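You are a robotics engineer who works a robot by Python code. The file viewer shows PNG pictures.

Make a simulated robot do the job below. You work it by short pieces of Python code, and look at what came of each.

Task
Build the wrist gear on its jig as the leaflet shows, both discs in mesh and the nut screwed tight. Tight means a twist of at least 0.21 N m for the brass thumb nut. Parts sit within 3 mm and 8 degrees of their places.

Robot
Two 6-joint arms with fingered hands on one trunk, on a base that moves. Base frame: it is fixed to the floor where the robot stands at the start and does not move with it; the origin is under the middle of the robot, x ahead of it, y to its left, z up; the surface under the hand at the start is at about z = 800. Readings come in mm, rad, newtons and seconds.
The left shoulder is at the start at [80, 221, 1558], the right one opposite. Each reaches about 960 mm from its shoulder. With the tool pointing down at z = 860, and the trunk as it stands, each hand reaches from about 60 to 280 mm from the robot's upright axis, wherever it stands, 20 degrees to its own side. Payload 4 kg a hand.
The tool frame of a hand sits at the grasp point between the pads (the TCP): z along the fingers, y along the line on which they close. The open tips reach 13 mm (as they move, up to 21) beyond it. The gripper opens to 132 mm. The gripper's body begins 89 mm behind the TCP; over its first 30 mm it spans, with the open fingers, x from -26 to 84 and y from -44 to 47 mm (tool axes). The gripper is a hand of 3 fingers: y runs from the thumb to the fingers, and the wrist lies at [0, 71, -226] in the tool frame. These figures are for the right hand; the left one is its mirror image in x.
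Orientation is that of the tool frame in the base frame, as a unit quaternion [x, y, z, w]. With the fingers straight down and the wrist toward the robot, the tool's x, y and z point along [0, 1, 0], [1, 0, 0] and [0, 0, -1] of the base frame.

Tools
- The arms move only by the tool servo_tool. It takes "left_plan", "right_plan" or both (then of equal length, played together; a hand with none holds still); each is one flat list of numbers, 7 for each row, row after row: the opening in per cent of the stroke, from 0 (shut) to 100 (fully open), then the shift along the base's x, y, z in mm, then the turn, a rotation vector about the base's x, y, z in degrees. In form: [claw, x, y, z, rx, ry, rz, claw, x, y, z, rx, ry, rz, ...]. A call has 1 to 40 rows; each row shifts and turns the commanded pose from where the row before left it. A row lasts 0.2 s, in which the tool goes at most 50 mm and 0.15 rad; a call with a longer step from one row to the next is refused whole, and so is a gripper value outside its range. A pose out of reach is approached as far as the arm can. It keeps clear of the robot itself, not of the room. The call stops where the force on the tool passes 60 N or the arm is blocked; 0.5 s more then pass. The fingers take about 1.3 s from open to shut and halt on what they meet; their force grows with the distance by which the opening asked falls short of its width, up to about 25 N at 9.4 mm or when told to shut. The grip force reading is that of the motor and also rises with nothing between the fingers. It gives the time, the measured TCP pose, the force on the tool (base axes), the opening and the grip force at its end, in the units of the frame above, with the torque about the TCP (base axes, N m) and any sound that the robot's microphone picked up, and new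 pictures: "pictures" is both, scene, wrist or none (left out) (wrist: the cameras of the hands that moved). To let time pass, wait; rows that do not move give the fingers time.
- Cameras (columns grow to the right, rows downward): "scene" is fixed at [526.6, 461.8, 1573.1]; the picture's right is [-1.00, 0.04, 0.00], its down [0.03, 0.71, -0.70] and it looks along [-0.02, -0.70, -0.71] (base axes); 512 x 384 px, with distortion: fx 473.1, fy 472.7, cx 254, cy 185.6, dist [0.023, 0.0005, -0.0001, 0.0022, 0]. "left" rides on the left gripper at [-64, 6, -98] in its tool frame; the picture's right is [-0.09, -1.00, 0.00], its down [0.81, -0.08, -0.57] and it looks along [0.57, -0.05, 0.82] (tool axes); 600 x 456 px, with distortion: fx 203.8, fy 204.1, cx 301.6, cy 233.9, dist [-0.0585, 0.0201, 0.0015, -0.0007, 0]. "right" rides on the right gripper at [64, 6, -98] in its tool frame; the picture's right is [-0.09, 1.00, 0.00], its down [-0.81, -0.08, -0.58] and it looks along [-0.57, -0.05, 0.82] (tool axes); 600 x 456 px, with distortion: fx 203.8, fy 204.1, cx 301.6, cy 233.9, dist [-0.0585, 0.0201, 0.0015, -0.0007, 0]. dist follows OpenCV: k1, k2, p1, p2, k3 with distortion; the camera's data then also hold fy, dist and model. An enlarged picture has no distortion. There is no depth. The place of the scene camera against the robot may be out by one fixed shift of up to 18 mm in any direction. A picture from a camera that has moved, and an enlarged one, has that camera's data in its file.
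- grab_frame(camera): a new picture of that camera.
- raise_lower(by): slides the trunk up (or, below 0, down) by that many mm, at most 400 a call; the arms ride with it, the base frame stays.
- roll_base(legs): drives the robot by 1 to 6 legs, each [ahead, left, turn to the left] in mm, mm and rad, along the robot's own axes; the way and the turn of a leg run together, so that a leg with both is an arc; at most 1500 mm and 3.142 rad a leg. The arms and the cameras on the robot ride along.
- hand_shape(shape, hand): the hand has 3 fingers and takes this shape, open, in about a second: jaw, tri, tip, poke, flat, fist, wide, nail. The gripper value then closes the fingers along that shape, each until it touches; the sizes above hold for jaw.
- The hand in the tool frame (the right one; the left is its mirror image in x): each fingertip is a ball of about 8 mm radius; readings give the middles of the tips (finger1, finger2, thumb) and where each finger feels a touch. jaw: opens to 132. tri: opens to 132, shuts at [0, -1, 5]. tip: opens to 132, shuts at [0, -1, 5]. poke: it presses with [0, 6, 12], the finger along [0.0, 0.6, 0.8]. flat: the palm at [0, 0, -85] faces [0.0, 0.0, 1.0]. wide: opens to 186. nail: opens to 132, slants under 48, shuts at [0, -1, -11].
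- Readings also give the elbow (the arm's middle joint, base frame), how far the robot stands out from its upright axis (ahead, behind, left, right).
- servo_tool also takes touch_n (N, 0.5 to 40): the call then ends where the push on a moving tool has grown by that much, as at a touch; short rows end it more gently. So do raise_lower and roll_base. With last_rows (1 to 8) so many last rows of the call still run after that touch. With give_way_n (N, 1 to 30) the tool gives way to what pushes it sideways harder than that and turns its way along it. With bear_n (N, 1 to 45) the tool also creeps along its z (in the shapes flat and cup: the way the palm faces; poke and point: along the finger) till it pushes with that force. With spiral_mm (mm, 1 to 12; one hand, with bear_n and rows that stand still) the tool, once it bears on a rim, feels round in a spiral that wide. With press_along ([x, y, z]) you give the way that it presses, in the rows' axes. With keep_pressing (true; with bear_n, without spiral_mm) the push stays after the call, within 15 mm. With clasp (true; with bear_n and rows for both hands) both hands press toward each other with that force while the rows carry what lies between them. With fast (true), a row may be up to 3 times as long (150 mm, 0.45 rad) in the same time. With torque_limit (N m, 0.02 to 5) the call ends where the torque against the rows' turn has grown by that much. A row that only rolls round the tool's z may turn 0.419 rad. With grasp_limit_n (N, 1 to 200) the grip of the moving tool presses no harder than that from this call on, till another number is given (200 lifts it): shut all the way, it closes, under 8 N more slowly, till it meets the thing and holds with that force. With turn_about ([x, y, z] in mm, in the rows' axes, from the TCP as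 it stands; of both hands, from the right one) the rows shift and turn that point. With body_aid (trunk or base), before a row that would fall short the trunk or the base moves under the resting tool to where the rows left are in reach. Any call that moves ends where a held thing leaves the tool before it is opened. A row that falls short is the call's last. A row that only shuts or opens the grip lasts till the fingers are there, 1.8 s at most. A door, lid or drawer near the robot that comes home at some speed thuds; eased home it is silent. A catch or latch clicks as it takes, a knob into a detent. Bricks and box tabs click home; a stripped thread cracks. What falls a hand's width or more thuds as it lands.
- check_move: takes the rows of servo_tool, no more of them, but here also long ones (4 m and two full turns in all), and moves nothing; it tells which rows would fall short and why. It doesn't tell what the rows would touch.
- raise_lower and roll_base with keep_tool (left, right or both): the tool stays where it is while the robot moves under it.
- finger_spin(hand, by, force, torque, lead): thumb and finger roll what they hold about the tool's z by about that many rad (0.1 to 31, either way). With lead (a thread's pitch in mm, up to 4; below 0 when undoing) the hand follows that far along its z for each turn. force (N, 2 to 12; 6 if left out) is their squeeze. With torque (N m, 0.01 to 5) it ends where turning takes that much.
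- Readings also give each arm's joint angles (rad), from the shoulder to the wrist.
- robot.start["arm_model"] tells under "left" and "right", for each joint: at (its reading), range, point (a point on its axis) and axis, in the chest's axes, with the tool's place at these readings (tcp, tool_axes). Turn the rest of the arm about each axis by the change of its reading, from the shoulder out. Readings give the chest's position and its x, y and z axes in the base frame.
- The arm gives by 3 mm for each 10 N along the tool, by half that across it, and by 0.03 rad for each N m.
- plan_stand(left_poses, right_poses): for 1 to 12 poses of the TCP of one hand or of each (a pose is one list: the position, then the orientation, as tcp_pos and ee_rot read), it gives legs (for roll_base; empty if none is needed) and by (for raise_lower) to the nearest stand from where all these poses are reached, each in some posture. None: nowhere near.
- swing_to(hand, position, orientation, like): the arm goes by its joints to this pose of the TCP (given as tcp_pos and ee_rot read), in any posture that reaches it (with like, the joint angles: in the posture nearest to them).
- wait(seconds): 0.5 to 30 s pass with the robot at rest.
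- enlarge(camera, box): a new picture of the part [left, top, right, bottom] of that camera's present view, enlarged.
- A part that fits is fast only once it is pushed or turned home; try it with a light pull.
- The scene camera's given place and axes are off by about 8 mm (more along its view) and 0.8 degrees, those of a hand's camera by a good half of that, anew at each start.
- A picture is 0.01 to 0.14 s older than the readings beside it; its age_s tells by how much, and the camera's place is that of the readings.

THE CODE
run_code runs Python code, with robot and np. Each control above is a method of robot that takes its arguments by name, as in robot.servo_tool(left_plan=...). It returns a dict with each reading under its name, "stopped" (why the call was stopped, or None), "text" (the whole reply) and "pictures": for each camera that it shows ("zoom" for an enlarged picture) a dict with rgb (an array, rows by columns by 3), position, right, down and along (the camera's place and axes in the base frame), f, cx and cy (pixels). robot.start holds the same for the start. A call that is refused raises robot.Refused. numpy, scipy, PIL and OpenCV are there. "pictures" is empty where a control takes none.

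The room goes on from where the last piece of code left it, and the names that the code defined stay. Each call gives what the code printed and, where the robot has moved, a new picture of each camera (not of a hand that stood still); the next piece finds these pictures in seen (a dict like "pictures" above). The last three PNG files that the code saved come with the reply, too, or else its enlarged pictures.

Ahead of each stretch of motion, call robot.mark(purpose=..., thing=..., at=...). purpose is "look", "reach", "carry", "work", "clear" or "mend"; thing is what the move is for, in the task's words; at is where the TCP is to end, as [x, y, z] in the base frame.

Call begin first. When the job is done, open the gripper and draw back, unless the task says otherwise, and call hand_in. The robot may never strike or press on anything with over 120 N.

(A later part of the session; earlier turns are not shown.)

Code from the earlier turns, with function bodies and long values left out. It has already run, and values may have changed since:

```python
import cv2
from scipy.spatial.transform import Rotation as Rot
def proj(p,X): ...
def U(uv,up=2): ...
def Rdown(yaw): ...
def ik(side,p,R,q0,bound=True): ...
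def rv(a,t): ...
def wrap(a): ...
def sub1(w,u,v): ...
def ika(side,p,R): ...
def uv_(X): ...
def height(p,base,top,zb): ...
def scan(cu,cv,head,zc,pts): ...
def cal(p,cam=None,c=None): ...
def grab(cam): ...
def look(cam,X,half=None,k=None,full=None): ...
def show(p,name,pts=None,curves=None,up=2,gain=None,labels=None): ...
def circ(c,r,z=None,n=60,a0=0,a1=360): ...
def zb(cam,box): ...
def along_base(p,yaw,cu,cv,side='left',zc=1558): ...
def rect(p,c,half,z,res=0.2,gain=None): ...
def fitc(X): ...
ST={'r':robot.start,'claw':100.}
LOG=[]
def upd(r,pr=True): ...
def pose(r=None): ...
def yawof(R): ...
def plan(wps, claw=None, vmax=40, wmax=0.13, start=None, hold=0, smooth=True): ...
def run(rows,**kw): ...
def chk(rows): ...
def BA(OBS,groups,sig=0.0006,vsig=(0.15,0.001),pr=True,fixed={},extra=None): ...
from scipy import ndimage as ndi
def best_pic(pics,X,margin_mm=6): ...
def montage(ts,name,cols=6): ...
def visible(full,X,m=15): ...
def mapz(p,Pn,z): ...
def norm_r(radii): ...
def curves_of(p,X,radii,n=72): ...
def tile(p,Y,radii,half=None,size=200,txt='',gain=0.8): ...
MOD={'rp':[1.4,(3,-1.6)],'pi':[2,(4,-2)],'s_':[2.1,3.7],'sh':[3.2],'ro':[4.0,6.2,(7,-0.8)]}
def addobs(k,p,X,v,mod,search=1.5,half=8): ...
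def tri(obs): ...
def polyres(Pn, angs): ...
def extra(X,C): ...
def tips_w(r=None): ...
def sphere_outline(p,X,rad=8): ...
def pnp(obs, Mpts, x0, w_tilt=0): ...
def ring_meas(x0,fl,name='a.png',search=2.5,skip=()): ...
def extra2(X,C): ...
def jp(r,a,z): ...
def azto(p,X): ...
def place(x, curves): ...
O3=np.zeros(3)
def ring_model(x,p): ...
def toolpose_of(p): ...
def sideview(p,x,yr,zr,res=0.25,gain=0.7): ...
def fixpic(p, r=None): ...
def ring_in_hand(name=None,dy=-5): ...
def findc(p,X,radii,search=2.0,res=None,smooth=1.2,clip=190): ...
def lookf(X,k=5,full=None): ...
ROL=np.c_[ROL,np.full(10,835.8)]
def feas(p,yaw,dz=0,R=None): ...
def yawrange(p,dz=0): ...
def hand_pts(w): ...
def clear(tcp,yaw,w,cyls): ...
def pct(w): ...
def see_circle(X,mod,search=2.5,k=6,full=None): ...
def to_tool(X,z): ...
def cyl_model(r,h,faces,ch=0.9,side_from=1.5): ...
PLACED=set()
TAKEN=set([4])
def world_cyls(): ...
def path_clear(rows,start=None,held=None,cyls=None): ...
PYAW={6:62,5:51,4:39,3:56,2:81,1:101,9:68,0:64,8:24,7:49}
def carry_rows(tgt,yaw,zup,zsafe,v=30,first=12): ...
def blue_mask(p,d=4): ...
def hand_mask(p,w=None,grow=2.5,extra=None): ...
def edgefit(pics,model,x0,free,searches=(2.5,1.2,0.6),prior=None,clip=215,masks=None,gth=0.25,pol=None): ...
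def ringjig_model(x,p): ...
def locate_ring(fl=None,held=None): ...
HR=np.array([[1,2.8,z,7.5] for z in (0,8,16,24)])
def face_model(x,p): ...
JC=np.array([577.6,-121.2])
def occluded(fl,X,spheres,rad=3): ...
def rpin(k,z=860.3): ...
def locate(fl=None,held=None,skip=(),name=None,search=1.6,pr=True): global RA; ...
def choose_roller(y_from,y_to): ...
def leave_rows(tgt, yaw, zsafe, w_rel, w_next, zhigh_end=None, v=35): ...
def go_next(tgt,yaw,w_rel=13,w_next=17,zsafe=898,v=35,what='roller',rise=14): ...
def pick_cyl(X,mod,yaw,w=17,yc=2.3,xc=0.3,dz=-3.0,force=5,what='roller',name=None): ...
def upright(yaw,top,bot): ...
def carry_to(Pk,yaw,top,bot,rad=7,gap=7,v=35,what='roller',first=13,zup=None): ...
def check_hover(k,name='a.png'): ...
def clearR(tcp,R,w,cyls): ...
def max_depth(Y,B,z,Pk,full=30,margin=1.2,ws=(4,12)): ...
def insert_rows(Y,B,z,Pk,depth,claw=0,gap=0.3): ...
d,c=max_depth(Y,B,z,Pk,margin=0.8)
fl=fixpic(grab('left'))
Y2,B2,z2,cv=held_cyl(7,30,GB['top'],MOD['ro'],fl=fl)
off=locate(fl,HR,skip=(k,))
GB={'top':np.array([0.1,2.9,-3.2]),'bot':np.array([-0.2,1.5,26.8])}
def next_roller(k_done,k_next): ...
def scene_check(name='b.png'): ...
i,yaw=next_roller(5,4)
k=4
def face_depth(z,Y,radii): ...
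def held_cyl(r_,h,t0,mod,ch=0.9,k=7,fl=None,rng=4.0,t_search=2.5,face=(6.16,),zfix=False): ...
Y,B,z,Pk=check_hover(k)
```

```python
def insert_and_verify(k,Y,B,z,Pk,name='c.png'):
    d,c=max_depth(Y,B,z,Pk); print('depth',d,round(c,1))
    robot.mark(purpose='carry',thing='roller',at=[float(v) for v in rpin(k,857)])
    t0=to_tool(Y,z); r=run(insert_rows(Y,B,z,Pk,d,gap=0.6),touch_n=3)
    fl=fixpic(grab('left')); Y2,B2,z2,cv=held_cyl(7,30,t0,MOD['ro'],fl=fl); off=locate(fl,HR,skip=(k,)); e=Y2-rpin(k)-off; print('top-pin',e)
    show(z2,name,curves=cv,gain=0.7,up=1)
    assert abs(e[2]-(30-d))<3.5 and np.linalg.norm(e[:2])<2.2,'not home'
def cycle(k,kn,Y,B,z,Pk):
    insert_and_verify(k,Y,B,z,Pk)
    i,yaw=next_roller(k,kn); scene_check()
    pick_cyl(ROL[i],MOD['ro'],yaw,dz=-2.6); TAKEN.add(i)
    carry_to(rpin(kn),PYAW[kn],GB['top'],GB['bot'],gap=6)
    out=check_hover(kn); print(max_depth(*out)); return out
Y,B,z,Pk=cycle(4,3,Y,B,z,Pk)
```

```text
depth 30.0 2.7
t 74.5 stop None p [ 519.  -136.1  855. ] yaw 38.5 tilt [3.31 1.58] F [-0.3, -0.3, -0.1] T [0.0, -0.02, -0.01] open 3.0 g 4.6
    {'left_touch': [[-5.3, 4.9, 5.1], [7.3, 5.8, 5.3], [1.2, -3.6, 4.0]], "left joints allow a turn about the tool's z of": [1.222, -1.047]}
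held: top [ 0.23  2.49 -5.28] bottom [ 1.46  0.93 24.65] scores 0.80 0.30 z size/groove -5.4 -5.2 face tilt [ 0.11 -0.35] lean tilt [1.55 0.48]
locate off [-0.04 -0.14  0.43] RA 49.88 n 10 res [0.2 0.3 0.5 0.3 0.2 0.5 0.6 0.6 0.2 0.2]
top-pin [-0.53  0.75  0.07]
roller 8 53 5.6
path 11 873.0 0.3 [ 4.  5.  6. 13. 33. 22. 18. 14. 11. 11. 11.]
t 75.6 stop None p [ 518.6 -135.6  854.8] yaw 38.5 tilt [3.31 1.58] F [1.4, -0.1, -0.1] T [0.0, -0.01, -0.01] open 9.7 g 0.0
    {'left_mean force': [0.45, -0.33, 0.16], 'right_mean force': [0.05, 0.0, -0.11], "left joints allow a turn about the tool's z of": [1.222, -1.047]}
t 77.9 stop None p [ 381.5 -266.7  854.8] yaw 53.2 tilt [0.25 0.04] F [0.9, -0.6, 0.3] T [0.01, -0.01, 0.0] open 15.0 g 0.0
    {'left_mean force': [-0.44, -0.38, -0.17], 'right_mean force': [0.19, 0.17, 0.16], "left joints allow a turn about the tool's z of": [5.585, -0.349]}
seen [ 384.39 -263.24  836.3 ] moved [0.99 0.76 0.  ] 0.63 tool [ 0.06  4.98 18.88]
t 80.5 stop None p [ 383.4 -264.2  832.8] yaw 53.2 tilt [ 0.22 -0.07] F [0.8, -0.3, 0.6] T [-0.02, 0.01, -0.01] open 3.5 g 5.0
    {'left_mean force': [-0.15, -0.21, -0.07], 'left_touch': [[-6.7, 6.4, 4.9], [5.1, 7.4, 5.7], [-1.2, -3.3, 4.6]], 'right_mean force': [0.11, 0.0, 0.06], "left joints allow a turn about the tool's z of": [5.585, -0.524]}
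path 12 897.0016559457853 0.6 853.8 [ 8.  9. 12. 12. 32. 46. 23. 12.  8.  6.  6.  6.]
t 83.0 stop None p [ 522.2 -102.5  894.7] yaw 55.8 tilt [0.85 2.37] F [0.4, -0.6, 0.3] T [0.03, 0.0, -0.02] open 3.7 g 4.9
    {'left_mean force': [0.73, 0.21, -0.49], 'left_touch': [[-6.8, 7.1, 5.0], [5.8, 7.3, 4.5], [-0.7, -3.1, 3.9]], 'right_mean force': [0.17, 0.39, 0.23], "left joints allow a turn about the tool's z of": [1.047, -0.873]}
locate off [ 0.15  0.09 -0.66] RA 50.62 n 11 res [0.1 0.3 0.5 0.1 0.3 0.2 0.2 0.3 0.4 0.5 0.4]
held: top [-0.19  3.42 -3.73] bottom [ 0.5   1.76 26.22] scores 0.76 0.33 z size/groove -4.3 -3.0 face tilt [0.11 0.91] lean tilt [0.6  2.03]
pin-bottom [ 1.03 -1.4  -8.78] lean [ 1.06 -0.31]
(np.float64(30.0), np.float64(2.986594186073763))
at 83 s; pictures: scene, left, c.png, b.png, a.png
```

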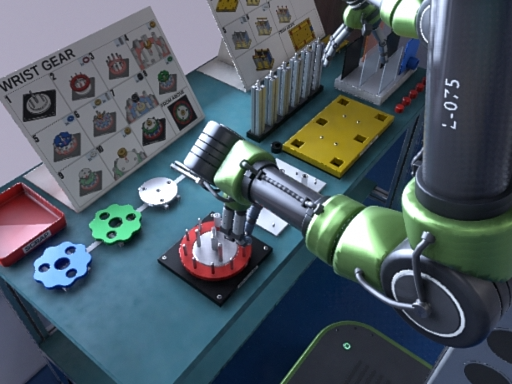

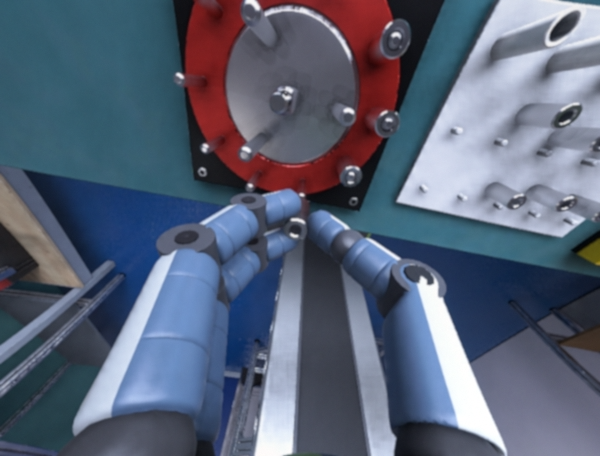

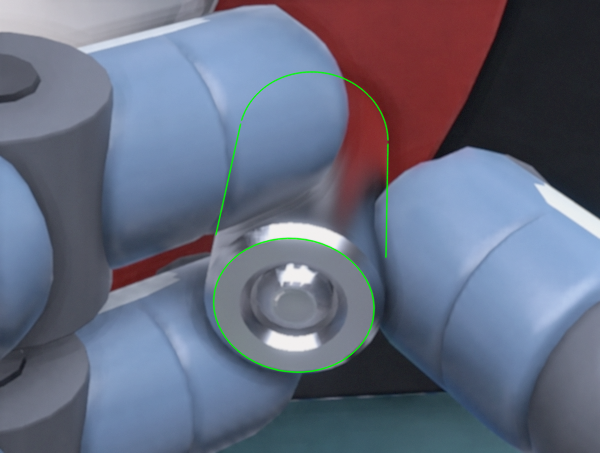

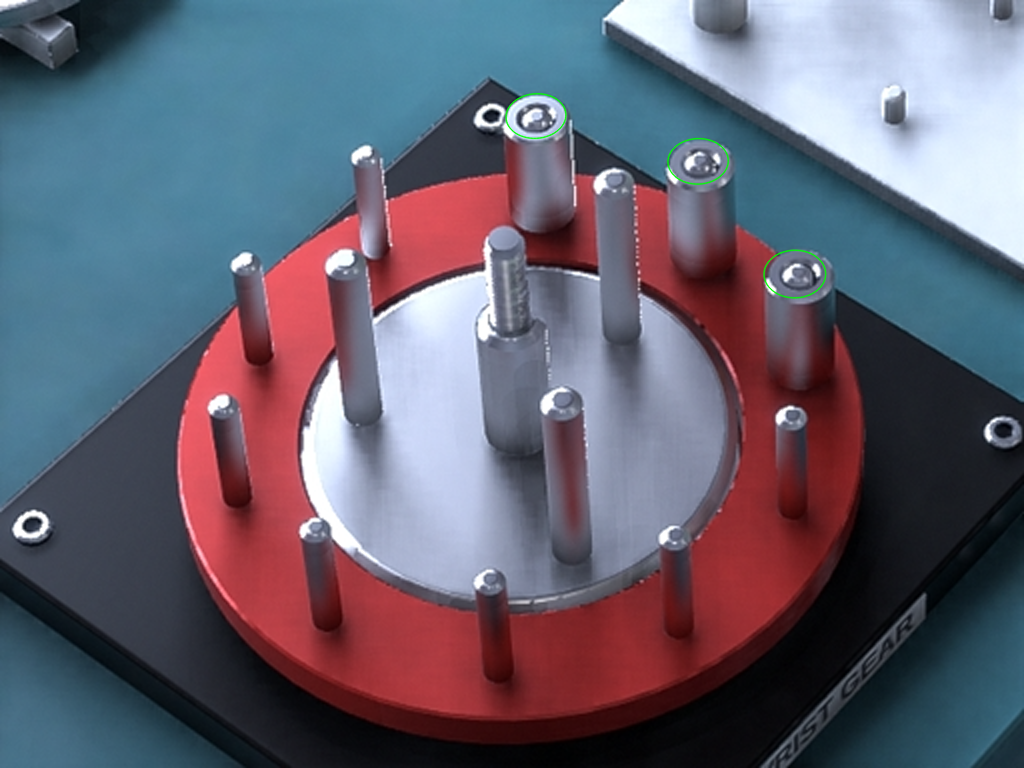

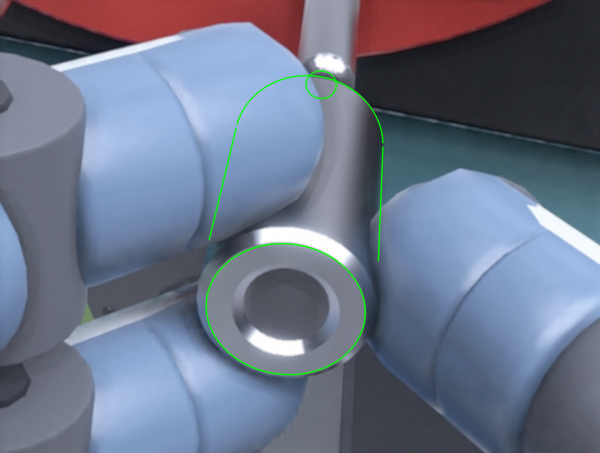

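```python
_hc=held_cyl
def held_cyl(r_,h,t0,mod,**kw):
    if r_==7: h=29.6; kw.setdefault('ch',1.5)
    return _hc(r_,h,t0,mod,**kw)
GB={'top':np.array([0.1,3.0,-3.7]),'bot':np.array([0,1.5,25.9])}
Y,B,z,Pk=check_hover(3)
Y,B,z,Pk=cycle(3,2,Y,B,z,Pk)
```

```text
locate off [ 0.18  0.1  -0.7 ] RA 50.58 n 10 res [0.1 0.3 0.4 0.1 0.3 0.2 0.2 0.5 0.4 0.4]
held: top [-0.18  3.42 -3.74] bottom [-0.02  1.76 25.82] scores 0.79 0.33 z size/groove -4.3 -3.0 face tilt [0.14 0.97] lean tilt [0.   1.21]
pin-bottom [ 0.65 -1.05 -9.21] lean [0.62 0.  ]
depth 30.0 2.8
t 85.8 stop None p [ 523.  -101.1  855.8] yaw 55.9 tilt [1.97 2.51] F [-0.8, 0.5, 0.9] T [-0.02, 0.03, 0.0] open 4.1 g 3.0
    {'left_touch': [[-6.5, 6.5, 4.9], [6.0, 6.9, 5.4], [0.0, -4.0, 4.0]], "left joints allow a turn about the tool's z of": [1.396, -0.873]}
held: top [-0.01  2.59 -3.98] bottom [ 0.23  1.03 25.58] scores 0.79 0.41 z size/groove -4.4 -3.5 face tilt [0.27 0.14] lean tilt [0.36 0.12]
locate off [ 0.14  0.2  -0.4 ] RA 49.75 n 9 res [0.3 0.2 0.1 0.5 0.3 0.1 0.5 0.5 0.5]
top-pin [ 0.7  -0.18 -0.04]
roller 3 56 4.9
path 13 885 0.3 [ 4.  5.  7. 11. 13. 26. 33. 23. 18. 14. 11. 11. 11.]
t 87.1 stop None p [ 523.5 -101.1  855.3] yaw 55.9 tilt [1.97 2.51] F [-0.2, 0.5, -0.5] T [0.02, 0.02, 0.01] open 12.2 g 0.1
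    {'left_mean force': [-0.88, 0.02, 0.14], 'right_mean force': [0.13, -0.12, 0.24], "left joints allow a turn about the tool's z of": [1.396, -0.873]}
t 90.9 stop None p [ 432.1 -331.7  857.7] yaw 55.8 tilt [ 0.22 -0.07] F [-0.2, 0.6, 0.0] T [0.03, -0.01, -0.01] open 16.0 g 0.0
    {'left_mean force': [-0.01, -0.03, 0.14], 'right_mean force': [0.17, 0.09, 0.09], "left joints allow a turn about the tool's z of": [5.411, -0.524]}
seen [ 434.31 -328.76  836.3 ] moved [1.81 1.64 0.  ] 0.67 tool [ 0.48  3.61 21.93]
t 93.2 stop None p [ 433.2 -331.7  832.9] yaw 55.8 tilt [ 0.11 -0.03] F [0.7, 0.5, 0.2] T [0.01, -0.01, -0.04] open 2.5 g 4.9
    {'left_mean force': [0.08, 0.05, 0.11], 'left_touch': [[-6.5, 7.7, 4.8], [5.7, 7.9, 5.3], [0.0, -2.0, 4.3]], 'right_mean force': [-0.07, 0.13, 0.26], "left joints allow a turn about the tool's z of": [5.411, -0.524]}
path 15 896.0908062493809 0.6 872.9 [ 8. 12. 21. 14. 16. 23. 38. 29. 11. 10.  8.  8.  6.  6.  6.]
t 97.1 stop None p [544.4 -76.4 892.4] yaw 81.3 tilt [0.44 2.72] F [-0.3, 0.3, 0.1] T [0.0, 0.01, -0.02] open 2.6 g 5.4
    {'left_mean force': [0.09, 0.15, -0.26], 'left_touch': [[-6.3, 8.6, 5.5], [5.1, 8.3, 5.3], [-0.4, -1.7, 4.0]], 'right_mean force': [-0.11, 0.14, -0.11], "left joints allow a turn about the tool's z of": [1.396, -0.524]}
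locate off [ 0.07 -1.57  0.14] RA 49.78 n 14 res [0.4 0.7 0.3 0.3 0.1 0.5 0.2 0.1 0.4 0.5 0.7 0.2 0.1 0.3]
held: top [-0.04  4.23 -3.35] bottom [ 0.05  2.7  26.21] scores 0.75 0.38 z size/groove -3.8 -2.9 face tilt [-0.46  0.28] lean tilt [-0.12  0.24]
pin-bottom [ 1.96 -1.54 -6.14] lean [0.12 0.06]
(np.float64(30.0), np.float64(3.221471065776294))
at 97 s; pictures: scene, left, c.png, b.png, a.png
```

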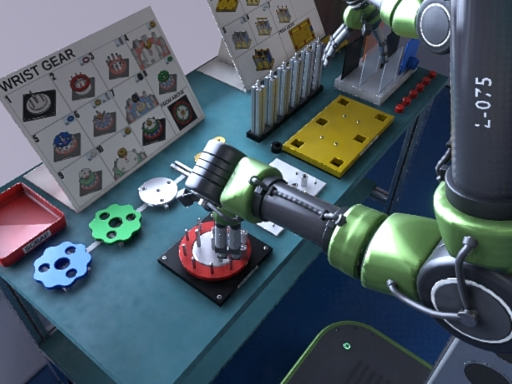

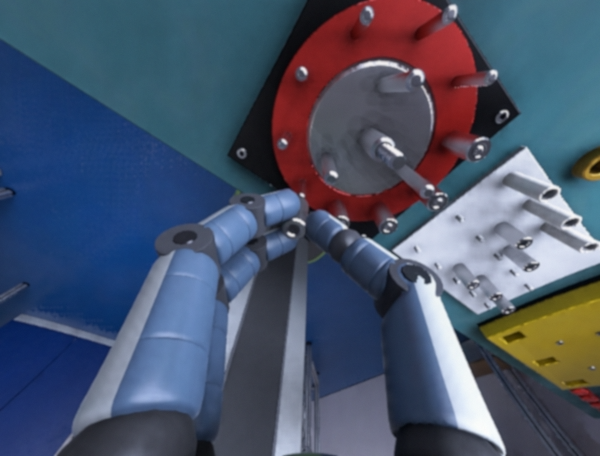

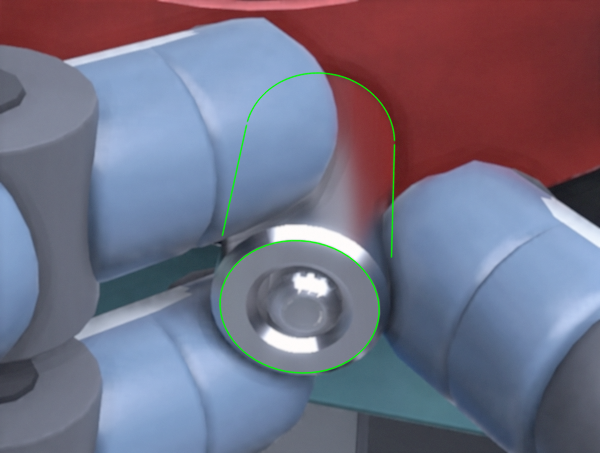

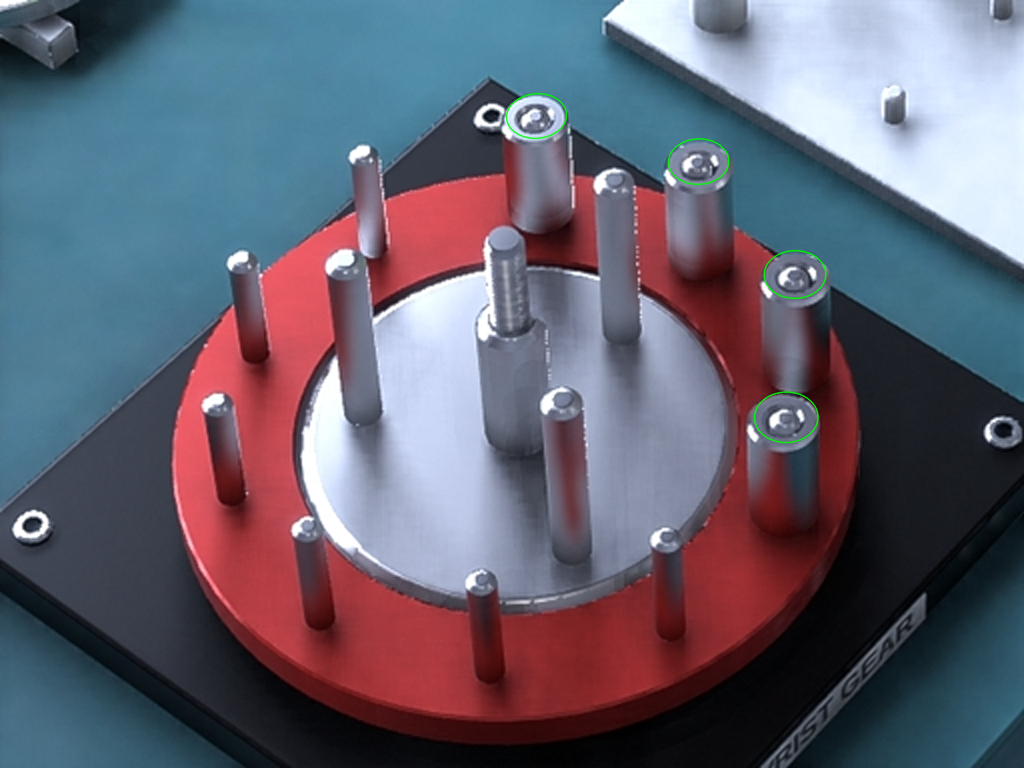

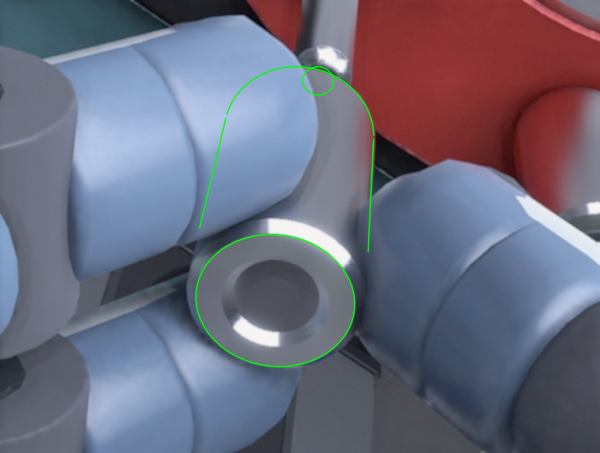

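```python
Y,B,z,Pk=cycle(2,1,Y,B,z,Pk)
```

```text
depth 30.0 3.2
t 99.9 stop None p [548.  -76.3 856.7] yaw 81.2 tilt [0.22 2.85] F [0.1, -0.2, -0.5] T [-0.01, 0.03, 0.0] open 2.2 g 4.5
    {'left_touch': [[-6.0, 8.7, 4.5], [5.6, 8.1, 5.2], [0.2, -1.8, 3.9]], "left joints allow a turn about the tool's z of": [1.571, -0.698]}
held: top [ 0.05  4.35 -3.4 ] bottom [ 0.09  2.54 26.15] scores 0.75 0.37 z size/groove -3.7 -3.0 face tilt [-0.63  0.07] lean tilt [-0.6   0.36]
locate off [ 0.44 -0.29 -0.48] RA 49.25 n 11 res [0.3 0.4 0.2 0.3 0.3 0.3 0.3 0.2 0.6 0.7 0.6]
top-pin [0.79 0.01 0.88]
roller 1 68 4.3
path 13 895 0.85 [ 6.  6.  9.  5. 12. 10. 21. 36. 29. 14. 11. 11. 11.]
t 101.1 stop None p [548.2 -76.6 856.8] yaw 81.3 tilt [0.21 2.74] F [-0.2, -0.7, 0.0] T [-0.05, 0.01, -0.04] open 12.9 g 0.0
    {'left_mean force': [0.06, 0.18, -0.3], 'right_mean force': [-0.14, -0.22, 0.05], "left joints allow a turn about the tool's z of": [1.571, -0.698]}
t 103.8 stop None p [ 482.  -275.2  857.5] yaw 68.2 tilt [ 0.45 -0.09] F [-0.2, 0.3, -0.8] T [0.03, 0.0, -0.03] open 15.9 g 0.0
    {'left_mean force': [0.22, -0.07, -0.83], 'right_mean force': [-0.39, -0.07, 0.44], "left joints allow a turn about the tool's z of": [5.585, -0.349]}
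seen [ 485.93 -273.42  836.3 ] moved [1.73 0.78 0.  ] 0.70 tool [-2.73  2.71 21.26]
t 106.1 stop None p [ 487.5 -276.5  832.7] yaw 68.1 tilt [-0.11  0.02] F [-0.8, -0.1, -0.4] T [0.0, -0.01, -0.01] open 5.0 g 3.1
    {'left_mean force': [0.12, 0.07, 0.09], 'left_touch': [[-6.6, 5.0, 5.2], [6.9, 6.6, 5.2], [1.2, -4.3, 3.6]], 'right_mean force': [-0.09, -0.13, -0.05], "left joints allow a turn about the tool's z of": [5.585, -0.524]}
path 14 915 0.6 853.7 [ 5.  6. 14. 25. 14. 10.  7.  8.  9. 15. 10.  6.  6.  6.]
t 109.0 stop None p [581.1 -67.3 891.9] yaw 100.7 tilt [-0.97  3.02] F [-1.0, -0.6, -0.9] T [0.0, 0.0, 0.0] open 3.6 g 4.8
    {'left_mean force': [0.41, -0.05, -0.56], 'left_touch': [[-5.2, 4.8, 5.9], [5.5, 5.5, 5.6], [1.0, -4.3, 4.5]], 'right_mean force': [-0.12, 0.13, -0.15], "left joints allow a turn about the tool's z of": [1.571, -0.349]}
locate off [ 0.4  -0.2   0.04] RA 49.01 n 11 res [0.3 0.2 0.2 0.4 0.3 0.2 0.9 0.9 0.2 0.4 0.2]
held: top [ 0.33  1.91 -4.27] bottom [-0.11  0.07 25.27] scores 0.74 0.46 z size/groove -4.2 -4.3 face tilt [-0.66 -0.02] lean tilt [-0.36 -0.48]
pin-bottom [ 2.08  2.1  -6.42] lean [-0.25  0.19]
(np.float64(30.0), np.float64(3.7200699603355343))
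at 109 s; pictures: scene, left, c.png, b.png, a.png
```

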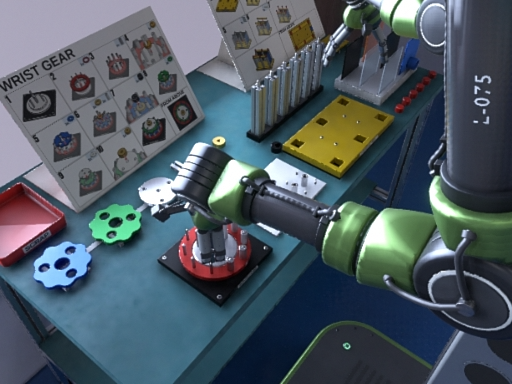

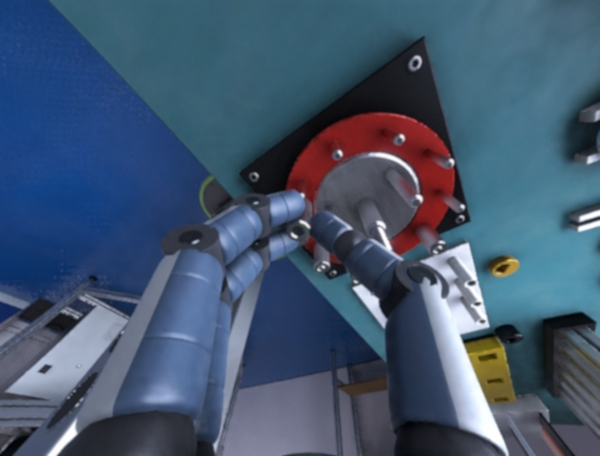

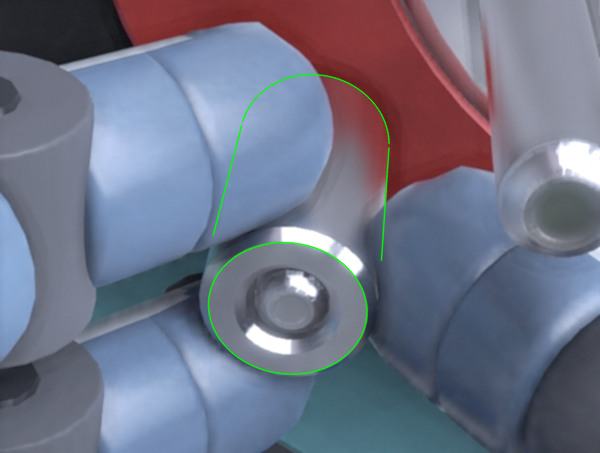

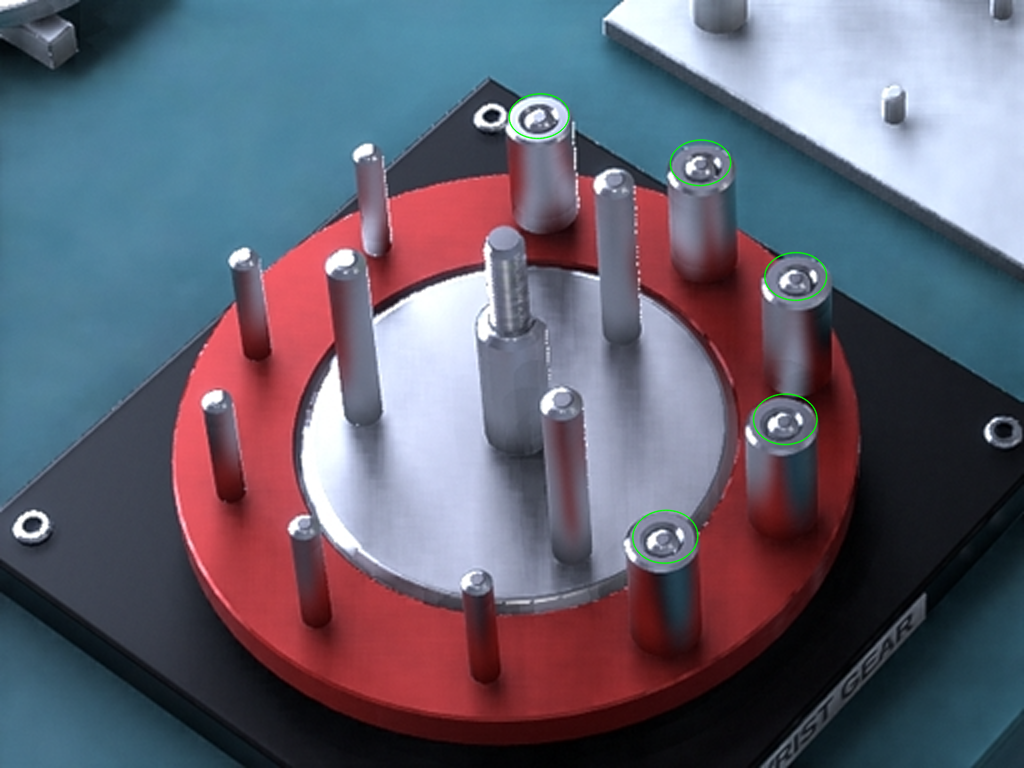

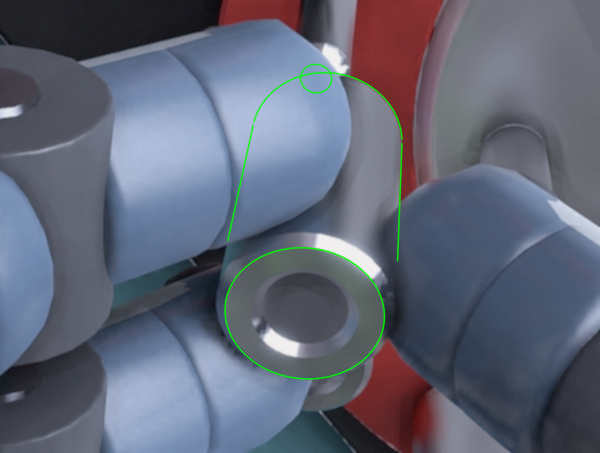

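```python
CMD=[]
def run(rows,**kw):
    rows=np.array(rows,float).reshape(-1,7); p0=pose()[0]
    r=robot.servo_tool(left_plan=[float(x) for x in rows.ravel()],**kw); ST['claw']=float(rows[-1,0]); upd(r)
    f=fixpic(grab('left')); CMD.append((rows[:,1:4].sum(0),toolpose_of(f)[0],r['stopped'],np.array(r['left_joint angles']))); return r
CMD.append((np.zeros(3),toolpose_of(z)[0],None,np.array(ST['r']['left_joint angles'])))
Y,B,z,Pk=cycle(1,9,Y,B,z,Pk)
def cmdlog():
    c=CMD[0][1].copy()
    for d,p,s,q in CMD: c=c+d; print(d,p,'err',p-c,s is not None)
cmdlog()
```

```text
depth 30.0 3.7
t 111.8 stop None p [583.6 -64.5 856.4] yaw 100.7 tilt [-1.54  2.96] F [-1.2, -0.6, -0.4] T [-0.02, 0.02, 0.01] open 3.4 g 4.7
    {'left_touch': [[-6.0, 5.3, 4.7], [6.3, 5.3, 5.1], [0.6, -4.5, 3.8]], "left joints allow a turn about the tool's z of": [1.745, -0.349]}
held: top [ 0.3   2.04 -4.08] bottom [-0.08  0.01 25.45] scores 0.80 0.38 z size/groove -4.1 -4.1 face tilt [-0.64 -0.39] lean tilt [-0.73  0.12]
locate off [ 1.04 -0.04 -0.3 ] RA 49.78 n 10 res [0.1 0.1 0.2 0.2 0.2 0.2 0.6 0.3 0.1 0.1]
top-pin [0.51 0.53 0.64]
roller 2 68 15.1
path 15 912 0.3 [ 7.  8.  8. 13. 11. 14. 14. 15. 24. 39. 21. 14. 11. 11. 11.]
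t 112.9 stop None p [583.8 -65.  856.5] yaw 100.5 tilt [-1.43  2.98] F [0.4, -0.4, -1.0] T [0.02, 0.0, 0.0] open 13.4 g 0.0
    {'left_mean force': [-0.49, -0.03, 0.08], 'right_mean force': [0.08, 0.24, -0.25], "left joints allow a turn about the tool's z of": [1.745, -0.349]}
t 116.0 stop None p [ 451.6 -299.   856.4] yaw 68.2 tilt [0.49 0.14] F [-0.2, 0.3, -0.5] T [0.01, 0.05, 0.01] open 17.6 g 0.0
    {'left_mean force': [0.03, -0.5, -1.12], 'right_mean force': [0.51, 0.03, -0.4], "left joints allow a turn about the tool's z of": [5.585, -0.349]}
seen [ 456.13 -295.5   836.3 ] moved [1.73 0.8  0.  ] 0.58 tool [-3.06  5.5  19.99]
t 118.4 stop None p [ 457.  -297.1  834.3] yaw 68.2 tilt [-0.09  0.13] F [-0.9, -1.0, -0.5] T [-0.03, 0.01, 0.0] open 4.3 g 3.4
    {'left_mean force': [0.05, 0.08, -0.27], 'left_touch': [[-5.0, 4.1, 4.6], [7.0, 5.9, 5.4], [1.2, -5.4, 3.7]], 'right_mean force': [-0.06, 0.13, 0.09], "left joints allow a turn about the tool's z of": [5.585, -0.349]}
path 15 915 0.6 855.3 [16. 16. 18. 21. 25. 29. 25. 18. 10.  9. 15. 10.  6.  6.  6.]
t 121.5 stop None p [ 635.4 -110.5  891.1] yaw 68.0 tilt [0.62 2.57] F [-0.3, -0.7, 0.5] T [0.0, 0.0, 0.0] open 5.1 g 5.0
    {'left_mean force': [0.08, 0.33, -0.71], 'left_touch': [[-6.3, 4.0, 3.2], [6.9, 5.4, 5.0], [0.6, -4.8, 3.6]], 'right_mean force': [-0.25, -0.02, 0.25], "left joints allow a turn about the tool's z of": [1.047, -1.047]}
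locate off [ 0.83  0.25 -0.83] RA 49.78 n 5 res [0.2 0.2 0.1 0.1 0. ]
held: top [ 0.64  1.24 -3.86] bottom [ 0.42 -0.36 25.7 ] scores 0.73 0.25 z size/groove -3.5 -4.4 face tilt [-0.67 -0.57] lean tilt [-0.48  0.12]
pin-bottom [-1.02  3.33 -6.24] lean [0.06 0.25]
(np.float64(29.5), np.float64(1.3398556230777494))
[0. 0. 0.] [581.32 -67.13 891.98] err [0. 0. 0.] False
[  2.3    1.94 -35.83] [583.97 -64.6  856.45] err [0.36 0.59 0.3 ] False
[0. 0. 0.] [584.19 -65.04 856.54] err [0.58 0.14 0.39] False
[-129.78 -234.04    0.6 ] [ 451.08 -299.5   856.25] err [-2.75 -0.28 -0.5 ] False
[  4.46   1.76 -22.55] [ 457.6  -297.18  834.63] err [-0.68  0.28  0.43] False
[175.96 187.08  57.79] [ 636.01 -111.43  891.39] err [ 1.76 -1.04 -0.6 ] False
at 122 s; pictures: scene, left, c.png, b.png, a.png
```

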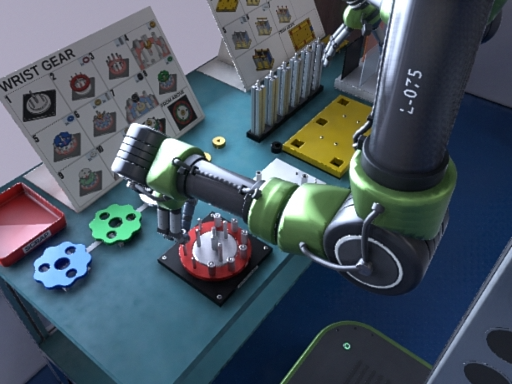

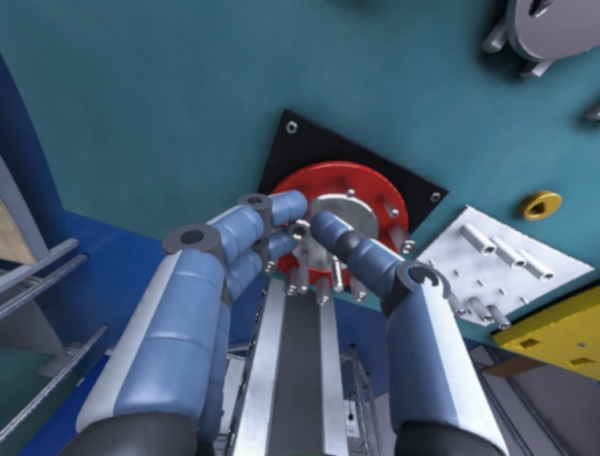

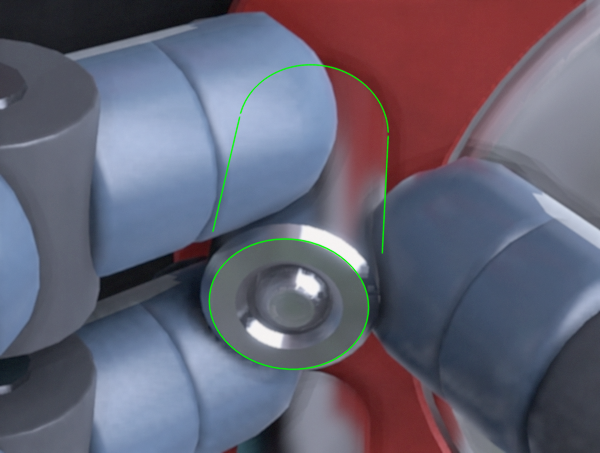

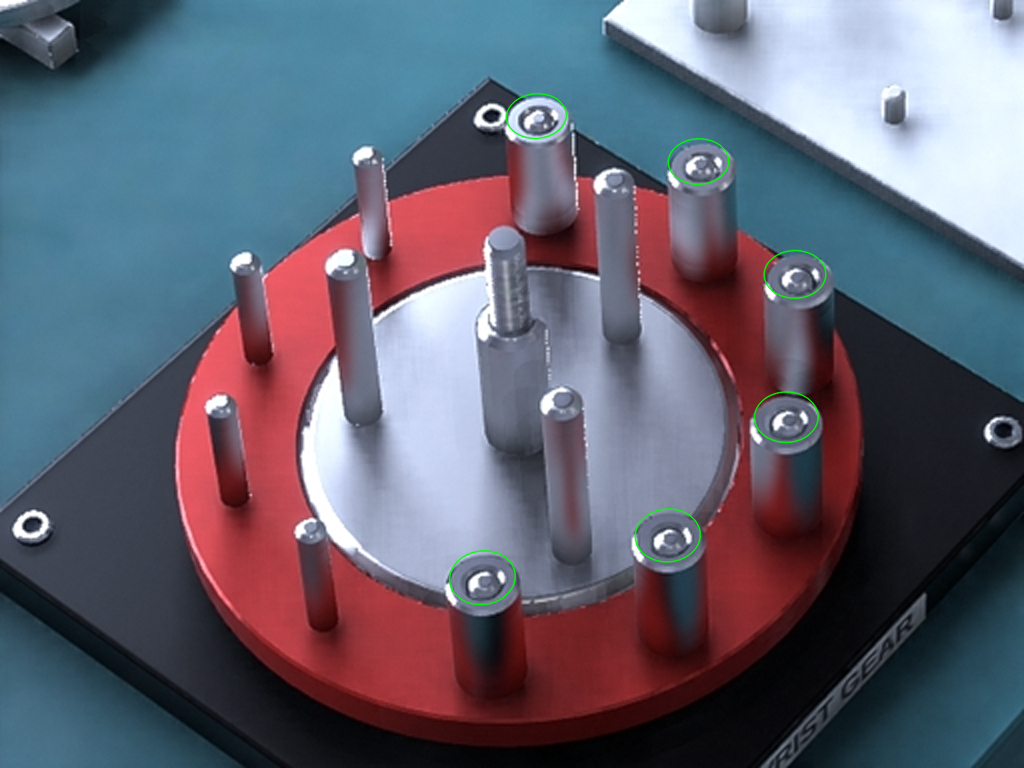

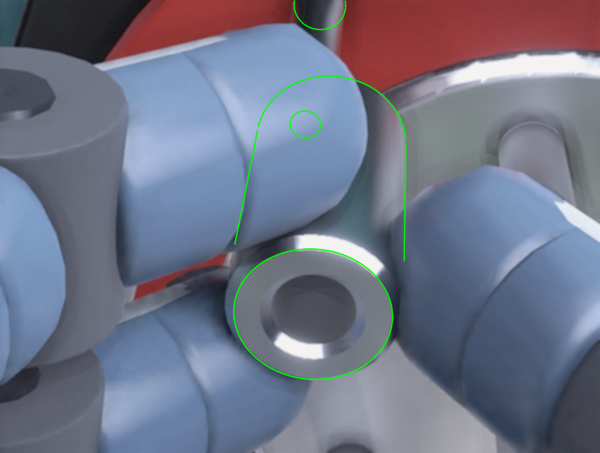

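```python
r=upd(robot.wait(seconds=0.7))
Y,B,z,Pk=check_hover(9); print(toolpose_of(z)[0],r['chest position'],LOG[-2]['chest position'])
for l in LOG[-8:]: print(l['time'],l['chest position'],l['left_joint angles'],l['trunk travel left (down, up)'])
```

```text
t 122.2 stop None p [ 635.5 -110.5  891. ] yaw 67.8 tilt [0.75 2.65] F [-0.3, -0.3, -0.6] T [-0.02, 0.02, -0.04] open 5.2 g 4.5
    {'left_mean force': [-0.25, -0.26, -0.47], 'left_touch': [[-5.0, 3.9, 4.2], [6.0, 5.6, 4.7], [0.2, -5.3, 4.1]], 'right_mean force': [0.44, 0.01, -0.36]}
locate off [ 0.61  0.12 -0.68] RA 49.72 n 7 res [0.1 0.2 0.  0.1 0.1 0.1 0.1]
held: top [ 0.62  1.25 -3.98] bottom [ 0.46 -0.14 25.59] scores 0.70 0.28 z size/groove -3.6 -4.4 face tilt [-0.31 -0.74] lean tilt [ 0. -0.]
pin-bottom [-1.39  2.95 -6.09] lean [0. 0.]
[ 636.09 -111.47  891.27] [201.6, 2.2, 1557.8] [201.6, 2.2, 1557.9]
106.1 [201.8, 1.2, 1558.1] [-0.545, -0.038, 0.0, 1.354, 0.59, -0.834, 2.15] [-811.0, 29.0]
109.0 [201.4, 3.2, 1558.8] [0.059, -0.438, 0.0, 1.88, 0.506, -0.997, 2.229] [-811.0, 29.0]
111.8 [201.4, 3.1, 1558.8] [0.077, -0.407, 0.0, 1.754, 0.548, -0.932, 2.159] [-811.0, 29.0]
112.9 [201.4, 3.1, 1558.8] [0.075, -0.405, 0.0, 1.754, 0.546, -0.932, 2.161] [-811.0, 29.0]
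116.0 [202.5, 1.7, 1559.5] [-0.667, -0.024, 0.0, 1.412, 0.48, -0.831, 2.34] [-811.0, 29.0]
118.4 [202.6, 1.6, 1559.5] [-0.641, -0.003, 0.0, 1.319, 0.538, -0.785, 2.26] [-811.0, 29.0]
121.5 [201.6, 2.2, 1557.9] [0.11, -0.187, 0.0, 1.686, 0.649, -1.388, 1.703] [-811.0, 29.0]
122.2 [201.6, 2.2, 1557.8] [0.11, -0.187, 0.0, 1.686, 0.649, -1.388, 1.703] [-811.0, 29.0]
at 122 s; pictures: scene, a.png
```

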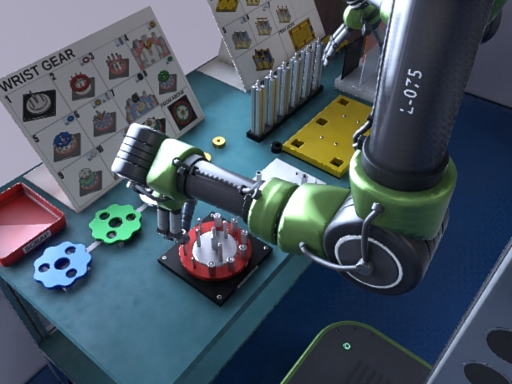

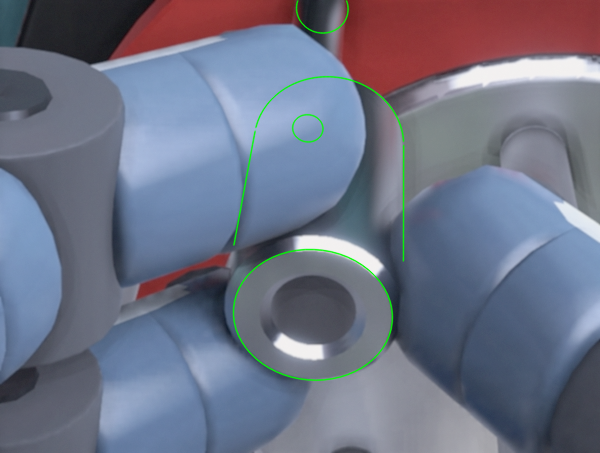

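```python
Y,B,z,Pk=cycle(9,0,Y,B,z,Pk); cmdlog()
```

```text
depth 30.0 1.3
t 125.0 stop None p [ 633.9 -106.9  855.6] yaw 67.8 tilt [0.75 2.65] F [1.0, -0.2, -0.2] T [-0.02, 0.03, 0.04] open 5.6 g 3.8
    {'left_touch': [[-5.2, 4.1, 4.4], [6.6, 5.5, 4.6], [0.0, -3.4, 3.7]], "left joints allow a turn about the tool's z of": [1.396, -1.047]}
held: top [ 0.37  1.65 -4.  ] bottom [-2.74  4.29 25.32] scores 0.78 0.26 z size/groove -3.9 -4.1 face tilt [-0.02 -0.53] lean tilt [ 5.08 -8.23]
locate off [ 0.82  0.98 -0.23] RA 50.06 n 5 res [0.3 0.2 0.7 0.3 0.4]
top-pin [-0.31  0.29  0.14]
roller 6 26 6.5
path 15 912 0.3 [ 2.  2.  3. 10. 18.  8.  9. 12. 23. 38. 21. 14. 11. 11. 11.]
t 126.1 stop None p [ 633.6 -106.9  855.4] yaw 67.8 tilt [0.75 2.65] F [0.6, -0.3, 0.3] T [-0.03, 0.02, -0.02] open 9.1 g 0.1
    {'left_mean force': [0.29, 0.01, 0.24], 'right_mean force': [-0.05, -0.14, 0.27], "left joints allow a turn about the tool's z of": [1.396, -1.047]}
t 129.1 stop None p [ 425.5 -251.5  858.2] yaw 26.1 tilt [-0.04  0.16] F [-0.9, -0.1, -0.4] T [0.01, 0.04, 0.03] open 16.7 g 0.0
    {'left_mean force': [-0.14, -0.01, -0.55], 'right_mean force': [-0.06, -0.27, -0.26], "left joints allow a turn about the tool's z of": [1.571, -1.047]}
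seen [ 428.18 -249.92  836.3 ] moved [0.28 1.68 0.  ] 0.68 tool [ 0.81  3.71 22.34]
t 131.5 stop None p [ 427.8 -252.4  834. ] yaw 25.6 tilt [ 0.04 -0.16] F [0.4, -0.5, -0.8] T [-0.01, 0.02, 0.03] open 5.1 g 3.7
    {'left_mean force': [-0.19, 0.08, -0.02], 'left_touch': [[-6.5, 6.8, 4.5], [6.1, 6.8, 5.2], [0.5, -3.8, 4.2]], 'right_mean force': [-0.06, 0.08, 0.16], "left joints allow a turn about the tool's z of": [4.887, -1.047]}
path 16 927 0.6 855.0 [ 9. 14. 29. 50. 34. 27. 20. 10. 10. 28. 28. 19. 10.  6.  6.  6.]
t 134.9 stop None p [611.7 -77.2 891.1] yaw 64.1 tilt [1.23 2.77] F [-0.5, 0.0, -0.7] T [0.0, -0.01, 0.05] open 4.4 g 5.1
    {'left_mean force': [0.03, -0.26, -0.79], 'left_touch': [[-5.6, 6.8, 5.5], [6.5, 7.1, 4.7], [1.6, -2.6, 3.8]], 'right_mean force': [-0.06, 0.32, 0.08], "left joints allow a turn about the tool's z of": [0.873, -1.047]}
locate off [-0.44  0.49 -0.82] RA 50.19 n 10 res [0.3 0.5 0.1 0.4 0.1 0.7 0.4 0.4 0.4 0.8]
held: top [ 0.08  2.67 -3.14] bottom [-0.43  1.64 26.44] scores 0.74 0.44 z size/groove -3.4 -2.8 face tilt [-0.15 -0.91] lean tilt [ 0.6  -1.21]
pin-bottom [ 0.02 -1.09 -5.57] lean [-0.62 -0.31]
(np.float64(30.0), np.float64(2.345543563528869))
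[0. 0. 0.] [581.32 -67.13 891.98] err [0. 0. 0.] False
[  2.3    1.94 -35.83] [583.97 -64.6  856.45] err [0.36 0.59 0.3 ] False
[0. 0. 0.] [584.19 -65.04 856.54] err [0.58 0.14 0.39] False
[-129.78 -234.04    0.6 ] [ 451.08 -299.5   856.25] err [-2.75 -0.28 -0.5 ] False
[  4.46   1.76 -22.55] [ 457.6  -297.18  834.63] err [-0.68  0.28  0.43] False
[175.96 187.08  57.79] [ 636.01 -111.43  891.39] err [ 1.76 -1.04 -0.6 ] False
[ -1.39   2.95 -35.49] [ 634.14 -107.32  856.13] err [ 1.29  0.12 -0.37] False
[0. 0. 0.] [ 633.86 -107.29  855.92] err [ 1.    0.15 -0.59] False
[-207.94 -145.98    1.4 ] [ 425.24 -252.35  858.64] err [0.32 1.07 0.74] False
[  1.     1.15 -24.94] [ 426.81 -252.42  834.14] err [ 0.89 -0.15  1.17] False
[185.88 173.11  58.09] [612.62 -77.65 891.36] err [0.82 1.51 0.31] False
at 135 s; pictures: scene, left, c.png, b.png, a.png
```

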